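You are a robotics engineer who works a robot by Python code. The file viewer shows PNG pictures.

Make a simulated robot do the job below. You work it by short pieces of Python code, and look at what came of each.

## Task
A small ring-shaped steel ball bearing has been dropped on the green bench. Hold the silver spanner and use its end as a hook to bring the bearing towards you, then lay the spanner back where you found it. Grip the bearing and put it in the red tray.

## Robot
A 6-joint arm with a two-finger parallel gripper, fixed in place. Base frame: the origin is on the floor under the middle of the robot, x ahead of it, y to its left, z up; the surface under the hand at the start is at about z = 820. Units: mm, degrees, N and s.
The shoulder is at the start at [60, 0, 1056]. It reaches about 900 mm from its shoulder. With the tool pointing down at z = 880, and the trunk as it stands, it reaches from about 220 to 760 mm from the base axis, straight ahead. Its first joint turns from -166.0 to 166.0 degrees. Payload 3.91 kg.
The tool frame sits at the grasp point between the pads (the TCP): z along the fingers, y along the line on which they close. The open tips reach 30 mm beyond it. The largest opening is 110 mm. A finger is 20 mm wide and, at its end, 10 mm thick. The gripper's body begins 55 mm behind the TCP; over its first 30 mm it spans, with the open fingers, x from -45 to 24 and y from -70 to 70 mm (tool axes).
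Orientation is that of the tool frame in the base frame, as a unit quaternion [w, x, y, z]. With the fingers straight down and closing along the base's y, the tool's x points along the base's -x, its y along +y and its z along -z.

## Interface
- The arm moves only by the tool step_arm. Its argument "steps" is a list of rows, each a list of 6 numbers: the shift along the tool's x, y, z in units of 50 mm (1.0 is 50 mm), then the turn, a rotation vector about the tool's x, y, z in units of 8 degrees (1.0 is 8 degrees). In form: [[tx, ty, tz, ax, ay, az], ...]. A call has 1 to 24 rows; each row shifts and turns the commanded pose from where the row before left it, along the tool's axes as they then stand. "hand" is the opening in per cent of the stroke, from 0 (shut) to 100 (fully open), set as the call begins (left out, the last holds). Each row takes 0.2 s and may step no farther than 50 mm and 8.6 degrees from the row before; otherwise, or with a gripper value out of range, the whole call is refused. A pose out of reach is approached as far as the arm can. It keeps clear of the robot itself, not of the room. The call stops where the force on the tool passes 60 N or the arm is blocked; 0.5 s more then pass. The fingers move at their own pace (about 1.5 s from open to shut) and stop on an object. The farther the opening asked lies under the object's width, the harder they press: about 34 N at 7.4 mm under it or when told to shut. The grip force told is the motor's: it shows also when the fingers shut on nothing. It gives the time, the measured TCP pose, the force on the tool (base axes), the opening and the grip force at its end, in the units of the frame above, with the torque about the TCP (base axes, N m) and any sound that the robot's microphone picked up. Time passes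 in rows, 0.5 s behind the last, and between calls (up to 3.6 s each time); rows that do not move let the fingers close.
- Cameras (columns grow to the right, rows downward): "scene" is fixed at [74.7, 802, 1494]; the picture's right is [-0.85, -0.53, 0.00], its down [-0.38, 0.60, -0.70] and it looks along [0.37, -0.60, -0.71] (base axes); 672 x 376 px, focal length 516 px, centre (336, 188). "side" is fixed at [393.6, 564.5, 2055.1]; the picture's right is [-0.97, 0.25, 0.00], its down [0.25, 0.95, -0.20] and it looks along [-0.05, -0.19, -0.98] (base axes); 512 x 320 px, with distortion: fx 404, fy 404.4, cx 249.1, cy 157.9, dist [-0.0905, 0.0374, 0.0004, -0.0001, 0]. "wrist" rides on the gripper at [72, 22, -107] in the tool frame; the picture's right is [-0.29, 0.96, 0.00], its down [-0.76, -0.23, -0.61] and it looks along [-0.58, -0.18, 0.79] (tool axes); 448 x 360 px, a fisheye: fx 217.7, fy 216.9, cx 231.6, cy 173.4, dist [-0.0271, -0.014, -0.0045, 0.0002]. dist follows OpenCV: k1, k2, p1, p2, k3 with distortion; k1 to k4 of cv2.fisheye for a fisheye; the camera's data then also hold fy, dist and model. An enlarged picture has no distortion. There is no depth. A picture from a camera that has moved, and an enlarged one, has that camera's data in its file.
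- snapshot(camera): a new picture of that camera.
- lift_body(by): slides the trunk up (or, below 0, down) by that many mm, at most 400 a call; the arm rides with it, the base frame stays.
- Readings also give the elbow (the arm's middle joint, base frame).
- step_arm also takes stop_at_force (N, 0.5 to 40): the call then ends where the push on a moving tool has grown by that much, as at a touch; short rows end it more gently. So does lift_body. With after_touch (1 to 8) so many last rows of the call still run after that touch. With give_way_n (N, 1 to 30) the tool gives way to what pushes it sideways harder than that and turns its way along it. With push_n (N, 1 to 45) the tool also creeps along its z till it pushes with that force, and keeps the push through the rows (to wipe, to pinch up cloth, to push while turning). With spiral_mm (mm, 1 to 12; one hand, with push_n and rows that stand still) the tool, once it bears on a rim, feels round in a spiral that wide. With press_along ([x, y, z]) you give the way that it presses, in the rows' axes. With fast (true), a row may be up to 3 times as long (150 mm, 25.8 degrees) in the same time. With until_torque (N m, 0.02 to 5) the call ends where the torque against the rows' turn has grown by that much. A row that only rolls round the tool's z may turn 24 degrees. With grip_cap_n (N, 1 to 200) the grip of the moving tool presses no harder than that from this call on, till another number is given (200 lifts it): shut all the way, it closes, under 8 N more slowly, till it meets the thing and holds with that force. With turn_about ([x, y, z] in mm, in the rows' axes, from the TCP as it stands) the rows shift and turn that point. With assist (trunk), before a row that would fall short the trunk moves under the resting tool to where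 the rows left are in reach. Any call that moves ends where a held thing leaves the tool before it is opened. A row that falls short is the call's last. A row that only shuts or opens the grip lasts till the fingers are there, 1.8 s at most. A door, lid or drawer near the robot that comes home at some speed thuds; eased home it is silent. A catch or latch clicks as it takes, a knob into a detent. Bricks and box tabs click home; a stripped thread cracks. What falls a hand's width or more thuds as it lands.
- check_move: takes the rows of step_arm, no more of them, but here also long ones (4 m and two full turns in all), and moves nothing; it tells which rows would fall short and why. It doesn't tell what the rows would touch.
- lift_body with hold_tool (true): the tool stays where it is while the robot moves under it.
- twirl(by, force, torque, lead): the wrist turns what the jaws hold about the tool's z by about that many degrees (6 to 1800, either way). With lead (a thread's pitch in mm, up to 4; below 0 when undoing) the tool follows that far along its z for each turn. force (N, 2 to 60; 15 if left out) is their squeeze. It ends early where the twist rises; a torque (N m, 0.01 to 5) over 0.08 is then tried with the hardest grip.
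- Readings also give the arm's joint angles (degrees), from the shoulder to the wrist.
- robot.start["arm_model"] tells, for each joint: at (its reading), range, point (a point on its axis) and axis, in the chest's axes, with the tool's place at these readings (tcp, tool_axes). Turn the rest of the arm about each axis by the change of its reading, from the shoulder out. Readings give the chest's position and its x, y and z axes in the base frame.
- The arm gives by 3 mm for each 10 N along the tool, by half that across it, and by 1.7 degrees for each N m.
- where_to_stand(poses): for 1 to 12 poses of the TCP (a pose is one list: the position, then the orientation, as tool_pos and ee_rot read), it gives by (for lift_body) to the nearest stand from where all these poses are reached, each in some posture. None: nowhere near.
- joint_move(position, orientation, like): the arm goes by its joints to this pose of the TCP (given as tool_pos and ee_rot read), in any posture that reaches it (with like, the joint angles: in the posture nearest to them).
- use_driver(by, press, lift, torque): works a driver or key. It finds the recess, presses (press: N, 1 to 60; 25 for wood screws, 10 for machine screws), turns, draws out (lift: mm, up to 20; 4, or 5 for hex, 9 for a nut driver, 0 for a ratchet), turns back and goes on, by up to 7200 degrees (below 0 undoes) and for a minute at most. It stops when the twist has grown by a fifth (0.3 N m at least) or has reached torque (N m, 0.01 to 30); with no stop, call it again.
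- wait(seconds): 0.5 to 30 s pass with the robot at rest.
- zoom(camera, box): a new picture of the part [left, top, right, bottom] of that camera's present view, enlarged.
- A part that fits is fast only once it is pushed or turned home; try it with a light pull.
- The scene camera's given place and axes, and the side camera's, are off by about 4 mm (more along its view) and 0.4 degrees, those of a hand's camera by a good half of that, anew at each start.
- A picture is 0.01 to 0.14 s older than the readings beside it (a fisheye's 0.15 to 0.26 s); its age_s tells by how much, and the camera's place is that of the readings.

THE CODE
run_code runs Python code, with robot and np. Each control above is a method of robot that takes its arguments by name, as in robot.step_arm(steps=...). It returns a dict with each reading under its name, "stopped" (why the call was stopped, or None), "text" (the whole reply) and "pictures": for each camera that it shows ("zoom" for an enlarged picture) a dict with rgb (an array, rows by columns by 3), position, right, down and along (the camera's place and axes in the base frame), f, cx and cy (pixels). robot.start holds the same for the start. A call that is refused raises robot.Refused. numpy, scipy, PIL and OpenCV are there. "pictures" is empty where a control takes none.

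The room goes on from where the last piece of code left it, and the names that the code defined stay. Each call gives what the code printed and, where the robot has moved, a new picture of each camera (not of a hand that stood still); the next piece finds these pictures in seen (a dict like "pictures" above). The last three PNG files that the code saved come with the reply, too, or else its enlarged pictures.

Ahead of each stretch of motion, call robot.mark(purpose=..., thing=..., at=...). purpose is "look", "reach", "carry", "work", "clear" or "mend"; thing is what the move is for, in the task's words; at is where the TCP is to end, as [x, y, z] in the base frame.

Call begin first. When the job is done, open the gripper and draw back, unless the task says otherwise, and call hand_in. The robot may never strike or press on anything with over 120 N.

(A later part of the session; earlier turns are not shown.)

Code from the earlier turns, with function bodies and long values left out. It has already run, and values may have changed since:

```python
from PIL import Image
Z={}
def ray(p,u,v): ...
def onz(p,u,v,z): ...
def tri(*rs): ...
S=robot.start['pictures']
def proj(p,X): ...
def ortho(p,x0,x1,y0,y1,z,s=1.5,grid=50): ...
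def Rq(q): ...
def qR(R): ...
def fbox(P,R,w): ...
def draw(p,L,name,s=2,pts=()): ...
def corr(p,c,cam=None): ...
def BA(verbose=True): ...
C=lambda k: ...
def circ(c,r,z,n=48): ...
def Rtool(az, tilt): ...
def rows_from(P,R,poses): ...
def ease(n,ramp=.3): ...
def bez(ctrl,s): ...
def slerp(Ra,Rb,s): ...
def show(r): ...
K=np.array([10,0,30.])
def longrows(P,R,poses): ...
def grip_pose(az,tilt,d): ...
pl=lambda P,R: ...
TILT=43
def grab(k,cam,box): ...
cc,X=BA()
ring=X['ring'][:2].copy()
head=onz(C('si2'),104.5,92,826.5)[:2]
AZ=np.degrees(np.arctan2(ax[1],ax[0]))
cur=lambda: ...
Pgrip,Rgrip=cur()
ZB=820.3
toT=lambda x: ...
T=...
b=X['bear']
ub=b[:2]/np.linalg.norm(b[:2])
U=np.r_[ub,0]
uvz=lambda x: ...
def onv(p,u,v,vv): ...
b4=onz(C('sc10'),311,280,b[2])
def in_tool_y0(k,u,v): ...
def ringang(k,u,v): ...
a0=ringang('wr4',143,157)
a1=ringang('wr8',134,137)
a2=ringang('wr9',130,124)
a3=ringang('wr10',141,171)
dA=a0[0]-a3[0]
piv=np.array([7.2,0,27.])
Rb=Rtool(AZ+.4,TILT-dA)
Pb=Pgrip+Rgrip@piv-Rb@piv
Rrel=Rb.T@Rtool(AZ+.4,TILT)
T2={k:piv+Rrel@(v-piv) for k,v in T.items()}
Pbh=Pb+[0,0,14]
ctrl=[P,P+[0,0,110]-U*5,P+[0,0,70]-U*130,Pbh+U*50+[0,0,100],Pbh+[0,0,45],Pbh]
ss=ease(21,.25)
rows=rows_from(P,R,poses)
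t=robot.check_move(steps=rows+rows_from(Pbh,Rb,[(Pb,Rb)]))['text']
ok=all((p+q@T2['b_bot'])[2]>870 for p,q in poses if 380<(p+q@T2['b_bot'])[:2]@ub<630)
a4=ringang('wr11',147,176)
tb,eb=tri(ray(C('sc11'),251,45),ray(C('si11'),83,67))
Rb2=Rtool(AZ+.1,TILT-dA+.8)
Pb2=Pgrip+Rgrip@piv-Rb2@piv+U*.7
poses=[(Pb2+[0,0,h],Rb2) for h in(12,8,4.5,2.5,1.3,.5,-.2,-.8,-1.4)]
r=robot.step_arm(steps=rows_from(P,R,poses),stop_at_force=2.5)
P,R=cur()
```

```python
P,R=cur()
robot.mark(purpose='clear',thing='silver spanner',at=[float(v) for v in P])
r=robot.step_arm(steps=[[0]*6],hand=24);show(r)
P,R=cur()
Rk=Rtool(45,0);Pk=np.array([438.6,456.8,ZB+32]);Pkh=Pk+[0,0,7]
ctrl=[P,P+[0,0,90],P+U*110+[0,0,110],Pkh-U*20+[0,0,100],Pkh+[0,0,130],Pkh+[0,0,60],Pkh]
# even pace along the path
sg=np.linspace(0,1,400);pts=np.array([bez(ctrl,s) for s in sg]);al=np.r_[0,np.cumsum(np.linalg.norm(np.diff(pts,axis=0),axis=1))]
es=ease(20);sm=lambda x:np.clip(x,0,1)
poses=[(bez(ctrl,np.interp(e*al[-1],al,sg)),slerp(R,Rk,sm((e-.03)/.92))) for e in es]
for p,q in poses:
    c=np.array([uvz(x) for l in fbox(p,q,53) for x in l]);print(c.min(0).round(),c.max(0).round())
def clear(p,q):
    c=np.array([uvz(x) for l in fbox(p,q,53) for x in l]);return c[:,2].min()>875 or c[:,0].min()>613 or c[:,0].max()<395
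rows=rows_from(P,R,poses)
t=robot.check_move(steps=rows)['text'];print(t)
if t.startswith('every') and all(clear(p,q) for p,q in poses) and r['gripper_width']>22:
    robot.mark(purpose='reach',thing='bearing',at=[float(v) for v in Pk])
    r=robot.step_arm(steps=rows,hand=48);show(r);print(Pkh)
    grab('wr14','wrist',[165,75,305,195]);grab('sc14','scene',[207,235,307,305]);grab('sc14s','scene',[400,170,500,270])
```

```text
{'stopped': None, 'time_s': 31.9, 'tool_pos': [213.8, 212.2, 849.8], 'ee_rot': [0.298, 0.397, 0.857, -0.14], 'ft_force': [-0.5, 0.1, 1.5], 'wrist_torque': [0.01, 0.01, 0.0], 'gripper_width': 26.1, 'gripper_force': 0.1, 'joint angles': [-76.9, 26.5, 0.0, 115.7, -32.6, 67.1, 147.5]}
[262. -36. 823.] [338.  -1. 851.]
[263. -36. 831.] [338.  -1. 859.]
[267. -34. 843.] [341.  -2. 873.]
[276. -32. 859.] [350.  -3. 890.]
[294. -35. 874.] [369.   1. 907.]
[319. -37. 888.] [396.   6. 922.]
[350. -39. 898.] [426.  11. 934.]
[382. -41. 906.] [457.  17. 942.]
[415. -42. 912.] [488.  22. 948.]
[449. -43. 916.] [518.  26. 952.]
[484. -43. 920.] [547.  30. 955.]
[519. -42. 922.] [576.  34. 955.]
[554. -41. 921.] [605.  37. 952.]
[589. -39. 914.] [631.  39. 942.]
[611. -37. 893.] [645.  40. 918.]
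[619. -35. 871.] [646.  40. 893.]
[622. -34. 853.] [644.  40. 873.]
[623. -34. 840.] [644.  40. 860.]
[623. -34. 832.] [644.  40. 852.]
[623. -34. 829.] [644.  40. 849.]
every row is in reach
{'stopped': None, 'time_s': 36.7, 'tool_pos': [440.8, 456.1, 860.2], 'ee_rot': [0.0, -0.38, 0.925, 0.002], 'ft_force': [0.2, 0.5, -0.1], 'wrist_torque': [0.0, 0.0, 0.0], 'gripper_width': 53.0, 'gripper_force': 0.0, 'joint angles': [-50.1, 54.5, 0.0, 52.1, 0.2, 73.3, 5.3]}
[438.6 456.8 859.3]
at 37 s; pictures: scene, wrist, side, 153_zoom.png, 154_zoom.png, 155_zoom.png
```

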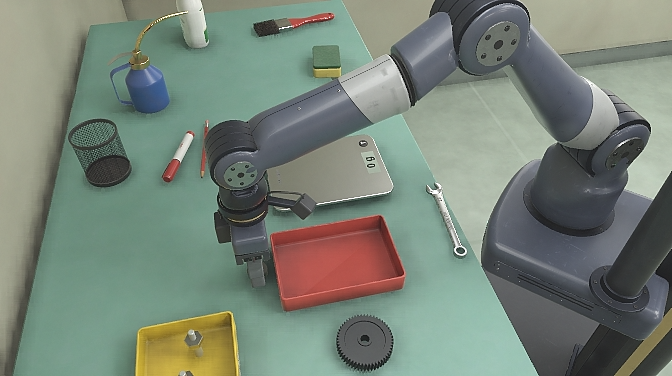

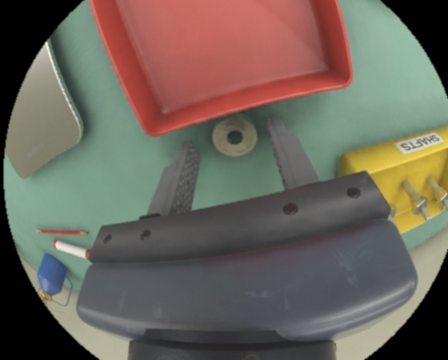

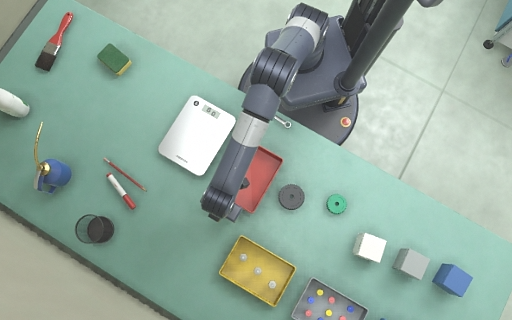

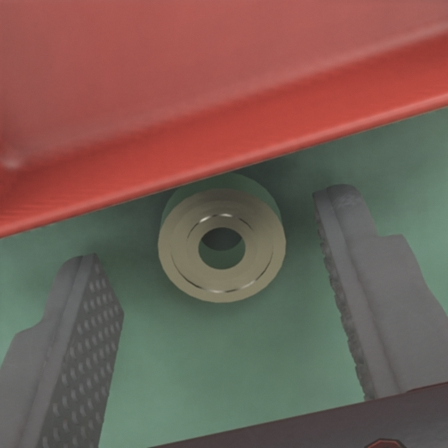

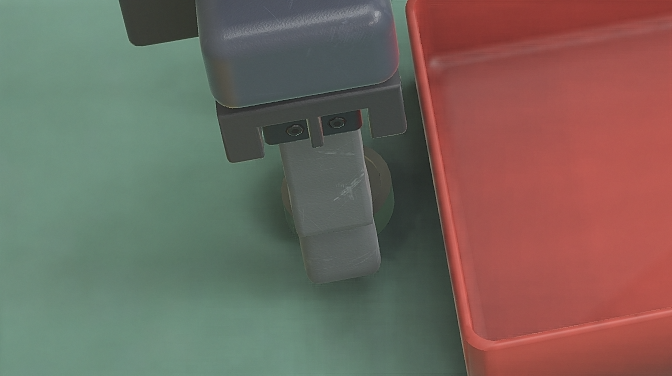

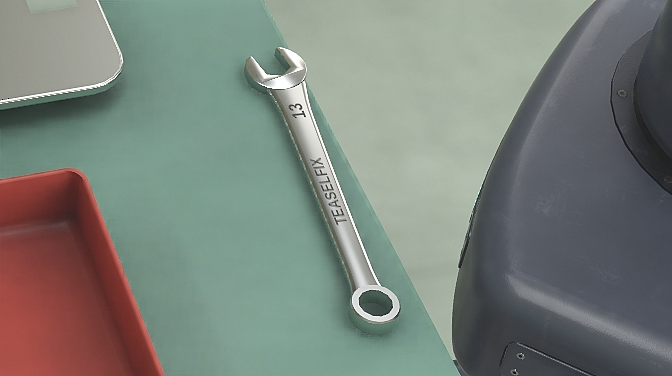

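```python
P,R=cur()
bw=onz(C('wr14'),221.5,248.5,830);print(bw,R.T@(bw-P))
tgt=np.r_[(bw[:2]+Pk[:2])/2,ZB+32];print(tgt)
r=robot.step_arm(steps=rows_from(P,R,[(P+(tgt-P)*s,R) for s in(.4,.85,1)]));show(r)
r=robot.step_arm(steps=[[0]*6],hand=18);show(r)
Pbg,Rbg=cur()
grab('wr15','wrist',[165,75,305,195]);grab('sc15','scene',[207,235,307,305])
```

```text
[437.5  458.11 830.  ] [ 0.98  3.64 30.21]
[438.05 457.45 852.3 ]
{'stopped': None, 'time_s': 37.6, 'tool_pos': [436.6, 457.9, 853.0], 'ee_rot': [0.0, -0.38, 0.925, 0.002], 'ft_force': [0.5, -0.1, 0.9], 'wrist_torque': [0.0, -0.02, -0.02], 'gripper_width': 53.0, 'gripper_force': 0.0, 'joint angles': [-50.4, 54.8, 0.0, 52.9, 0.2, 72.2, 5.6]}
{'stopped': None, 'time_s': 38.4, 'tool_pos': [436.3, 458.3, 853.3], 'ee_rot': [-0.001, -0.38, 0.925, 0.001], 'ft_force': [0.9, -0.5, 0.8], 'wrist_torque': [-0.01, 0.04, 0.03], 'gripper_width': 30.7, 'gripper_force': 34.2, 'joint angles': [-50.5, 54.9, 0.0, 52.7, 0.2, 72.4, 5.7]}
at 38 s; pictures: scene, wrist, side, 159_zoom.png, 160_zoom.png
```

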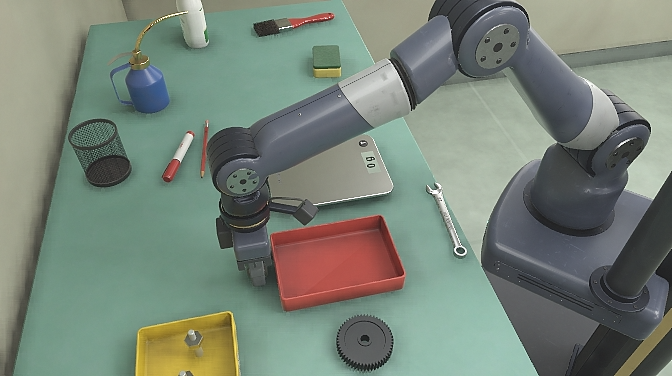

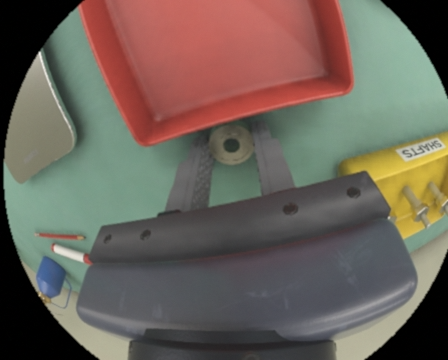

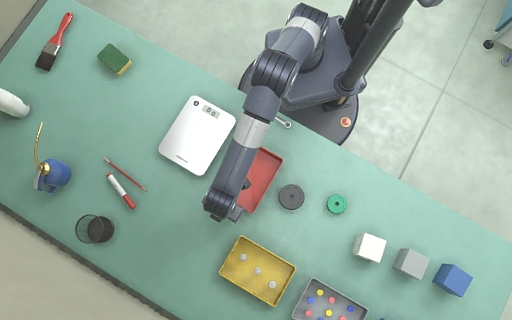

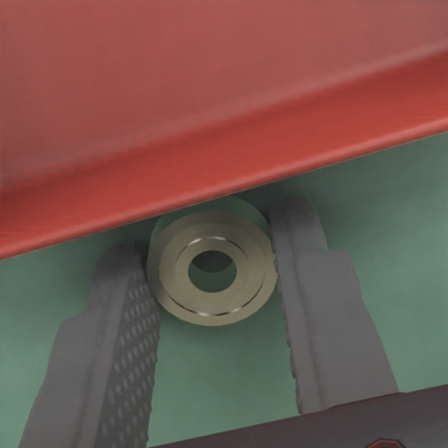

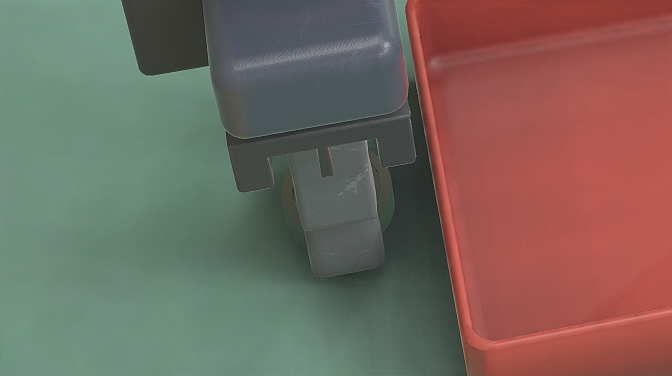

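```python
P,R=cur()
tc=np.mean([X[k] for k in('tA','tB','tC','tD')],0);Pt=np.r_[tc[:2],P[2]+3];print(Pt)
robot.mark(purpose='carry',thing='bearing',at=[float(v) for v in Pt])
Pth=Pt+[0,0,7]
ctrl=[P,P+[0,0,55],P+[0,0,95]+U*5,Pth+[0,0,70],Pth+[0,0,35],Pth]
pts=np.array([bez(ctrl,s) for s in sg]);al=np.r_[0,np.cumsum(np.linalg.norm(np.diff(pts,axis=0),axis=1))]
poses=[(bez(ctrl,np.interp(e*al[-1],al,sg)),R) for e in ease(12)]
print([(round(p@U),round(p[2]-P[2])) for p,_ in poses])
assert all(p[2]-P[2]>44 for p in pts if 580<p@U<625)
r=robot.step_arm(steps=rows_from(P,R,poses));show(r)
if r['stopped'] is None and r['gripper_width']>28:
    P,R=cur()
    r=robot.step_arm(steps=rows_from(P,R,[(np.r_[P[:2],Pt[2]+h],R) for h in(4,2,.8,-.2,-1.2,-2.2,-3.2,-4.2)]),stop_at_force=3);show(r)
grab('wr16','wrist',[165,75,305,195]);grab('sc16','scene',[255,205,420,320])
```

```text
[338.78 380.9  856.3 ]
[(633, 4), (633, 14), (631, 31), (622, 53), (602, 67), (578, 71), (553, 67), (531, 57), (515, 40), (510, 24), (509, 13), (509, 10)]
{'stopped': None, 'time_s': 41.2, 'tool_pos': [340.0, 380.1, 861.4], 'ee_rot': [-0.001, -0.38, 0.925, 0.001], 'ft_force': [0.5, -0.1, -1.2], 'wrist_torque': [0.0, 0.02, 0.0], 'gripper_width': 30.7, 'gripper_force': 34.0, 'joint angles': [-53.6, 37.2, 0.0, 83.2, 0.2, 59.6, 8.8]}
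{'stopped': "stopped in row 7: the force on the tool changed by as much as was asked; the commanded pose now lies on the row's line, as far along as the tool got", 'time_s': 43.0, 'tool_pos': [339.6, 382.2, 856.2], 'ee_rot': [-0.001, -0.38, 0.925, 0.001], 'ft_force': [-0.8, 0.5, -0.7], 'wrist_torque': [0.02, 0.01, 0.01], 'gripper_width': 30.7, 'gripper_force': 33.8, 'joint angles': [-53.6, 37.7, 0.0, 83.3, 0.2, 59.0, 8.8]}
at 43 s; pictures: scene, wrist, side, 164_zoom.png, 165_zoom.png
```

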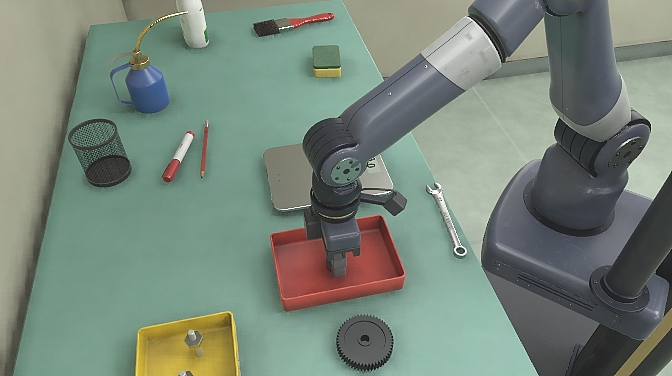

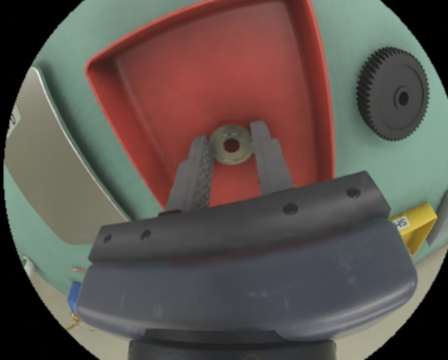

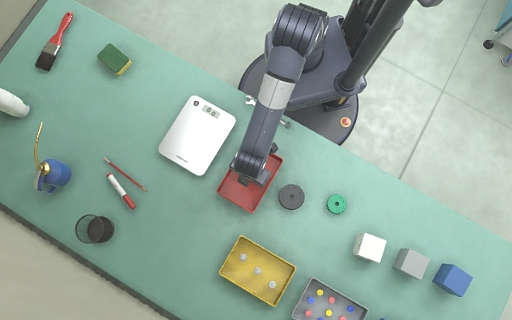

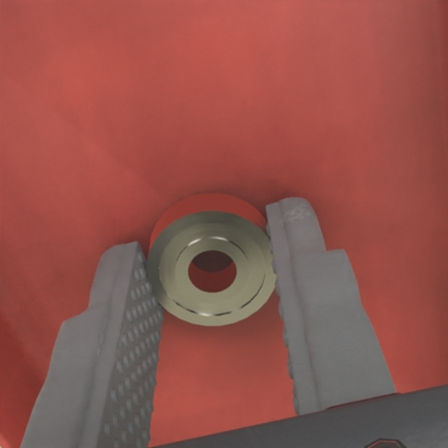

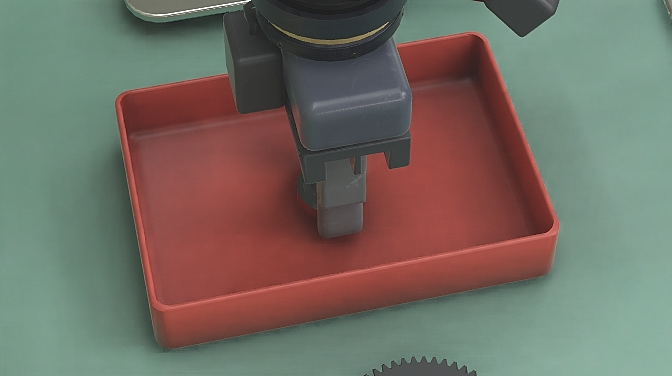

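```python
P,R=cur();Pe=P+[0,0,170]
robot.mark(purpose='clear',thing='bearing',at=[float(v) for v in Pe])
rows=[[0]*6]*3+rows_from(P,R,[(P+(Pe-P)*s,R) for s in ease(8)])
r=robot.step_arm(steps=rows,hand=58);show(r)
grab('sc17','scene',[255,165,485,320])
a=robot.snapshot(camera='scene')['pictures']['scene']['rgb'];s2=robot.snapshot(camera='side')['pictures']['side']['rgb']
Image.fromarray(Z['sc17']['rgb']).resize((1344,752)).save('a.png')
Image.fromarray(np.clip(np.abs(a.astype(int)-S['scene']['rgb'])*3,0,255).astype(np.uint8)).save('b.png')
Image.fromarray(np.clip(np.abs(s2.astype(int)-S['side']['rgb'])*3,0,255).astype(np.uint8)).save('c.png')
```

```text
{'stopped': None, 'time_s': 46.1, 'tool_pos': [337.9, 380.5, 1027.8], 'ee_rot': [-0.001, -0.38, 0.925, 0.001], 'ft_force': [0.3, -0.2, 0.4], 'wrist_torque': [-0.01, -0.02, 0.0], 'gripper_width': 63.8, 'gripper_force': 0.1, 'joint angles': [-53.7, 27.0, 0.0, 68.2, 0.2, 84.8, 9.0]}
at 46 s; pictures: scene, wrist, side, a.png, b.png, c.png
```

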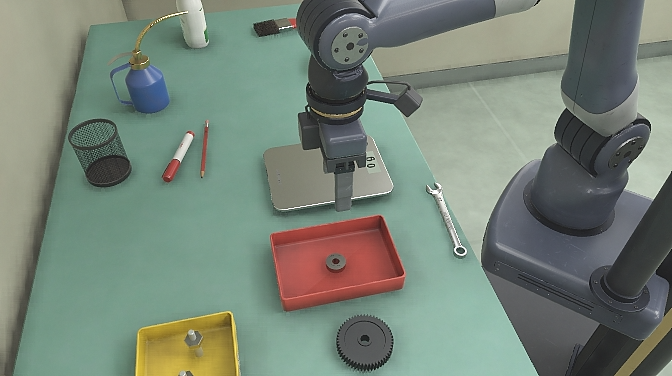

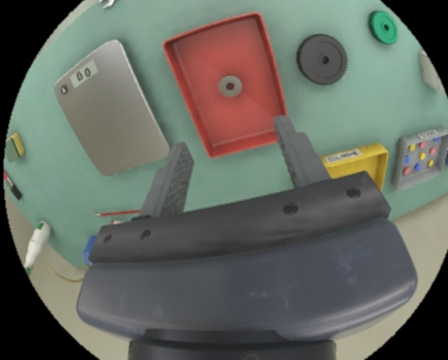

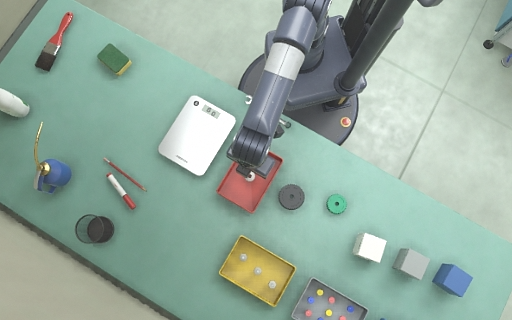

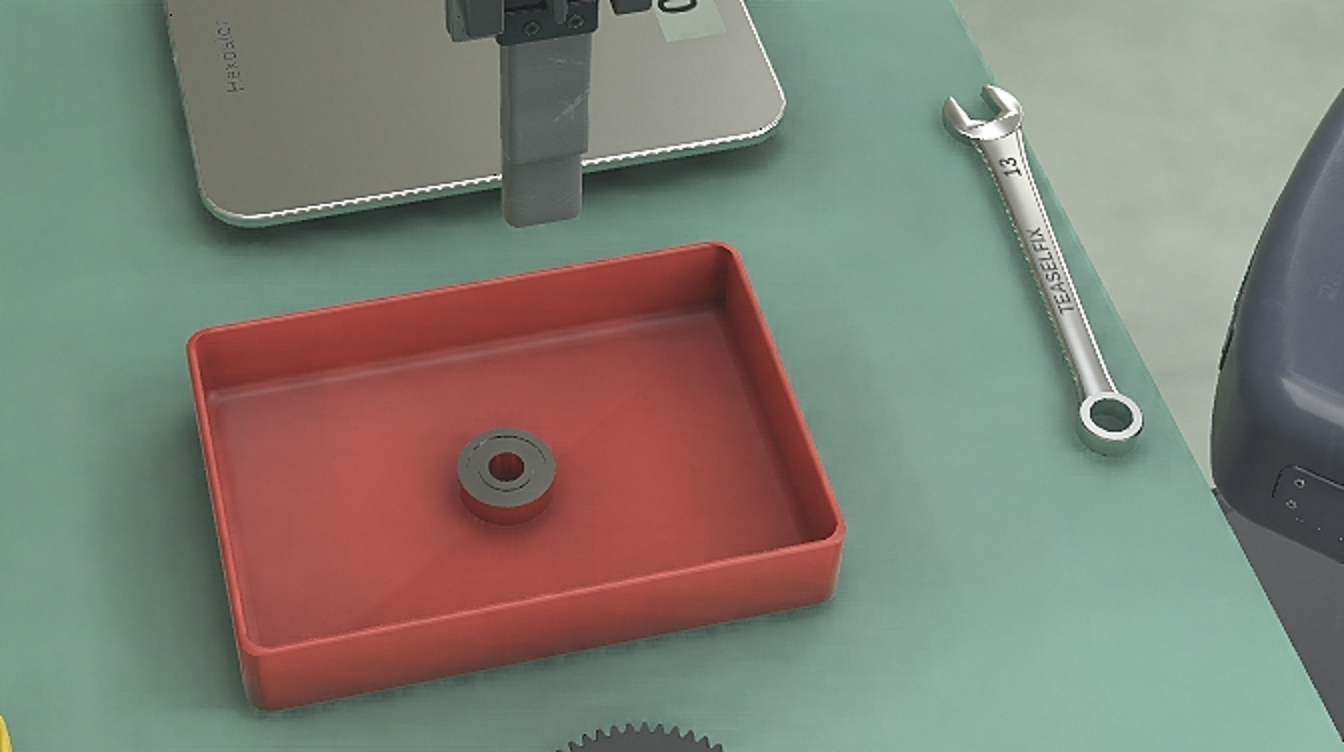

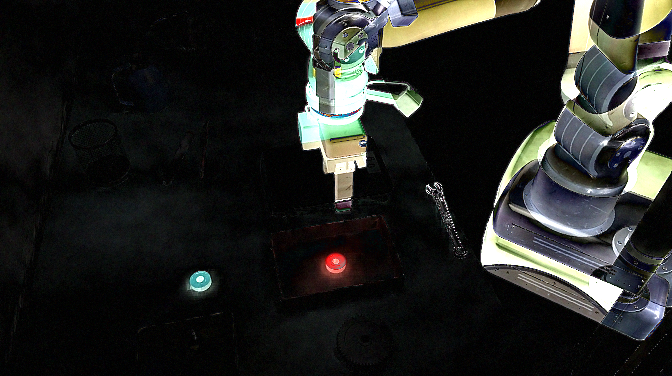

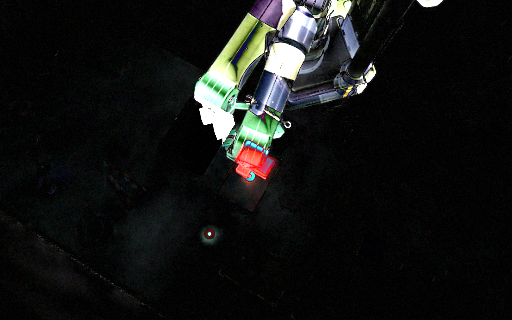

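Request:
hand_in()

```text
Handed in.
```

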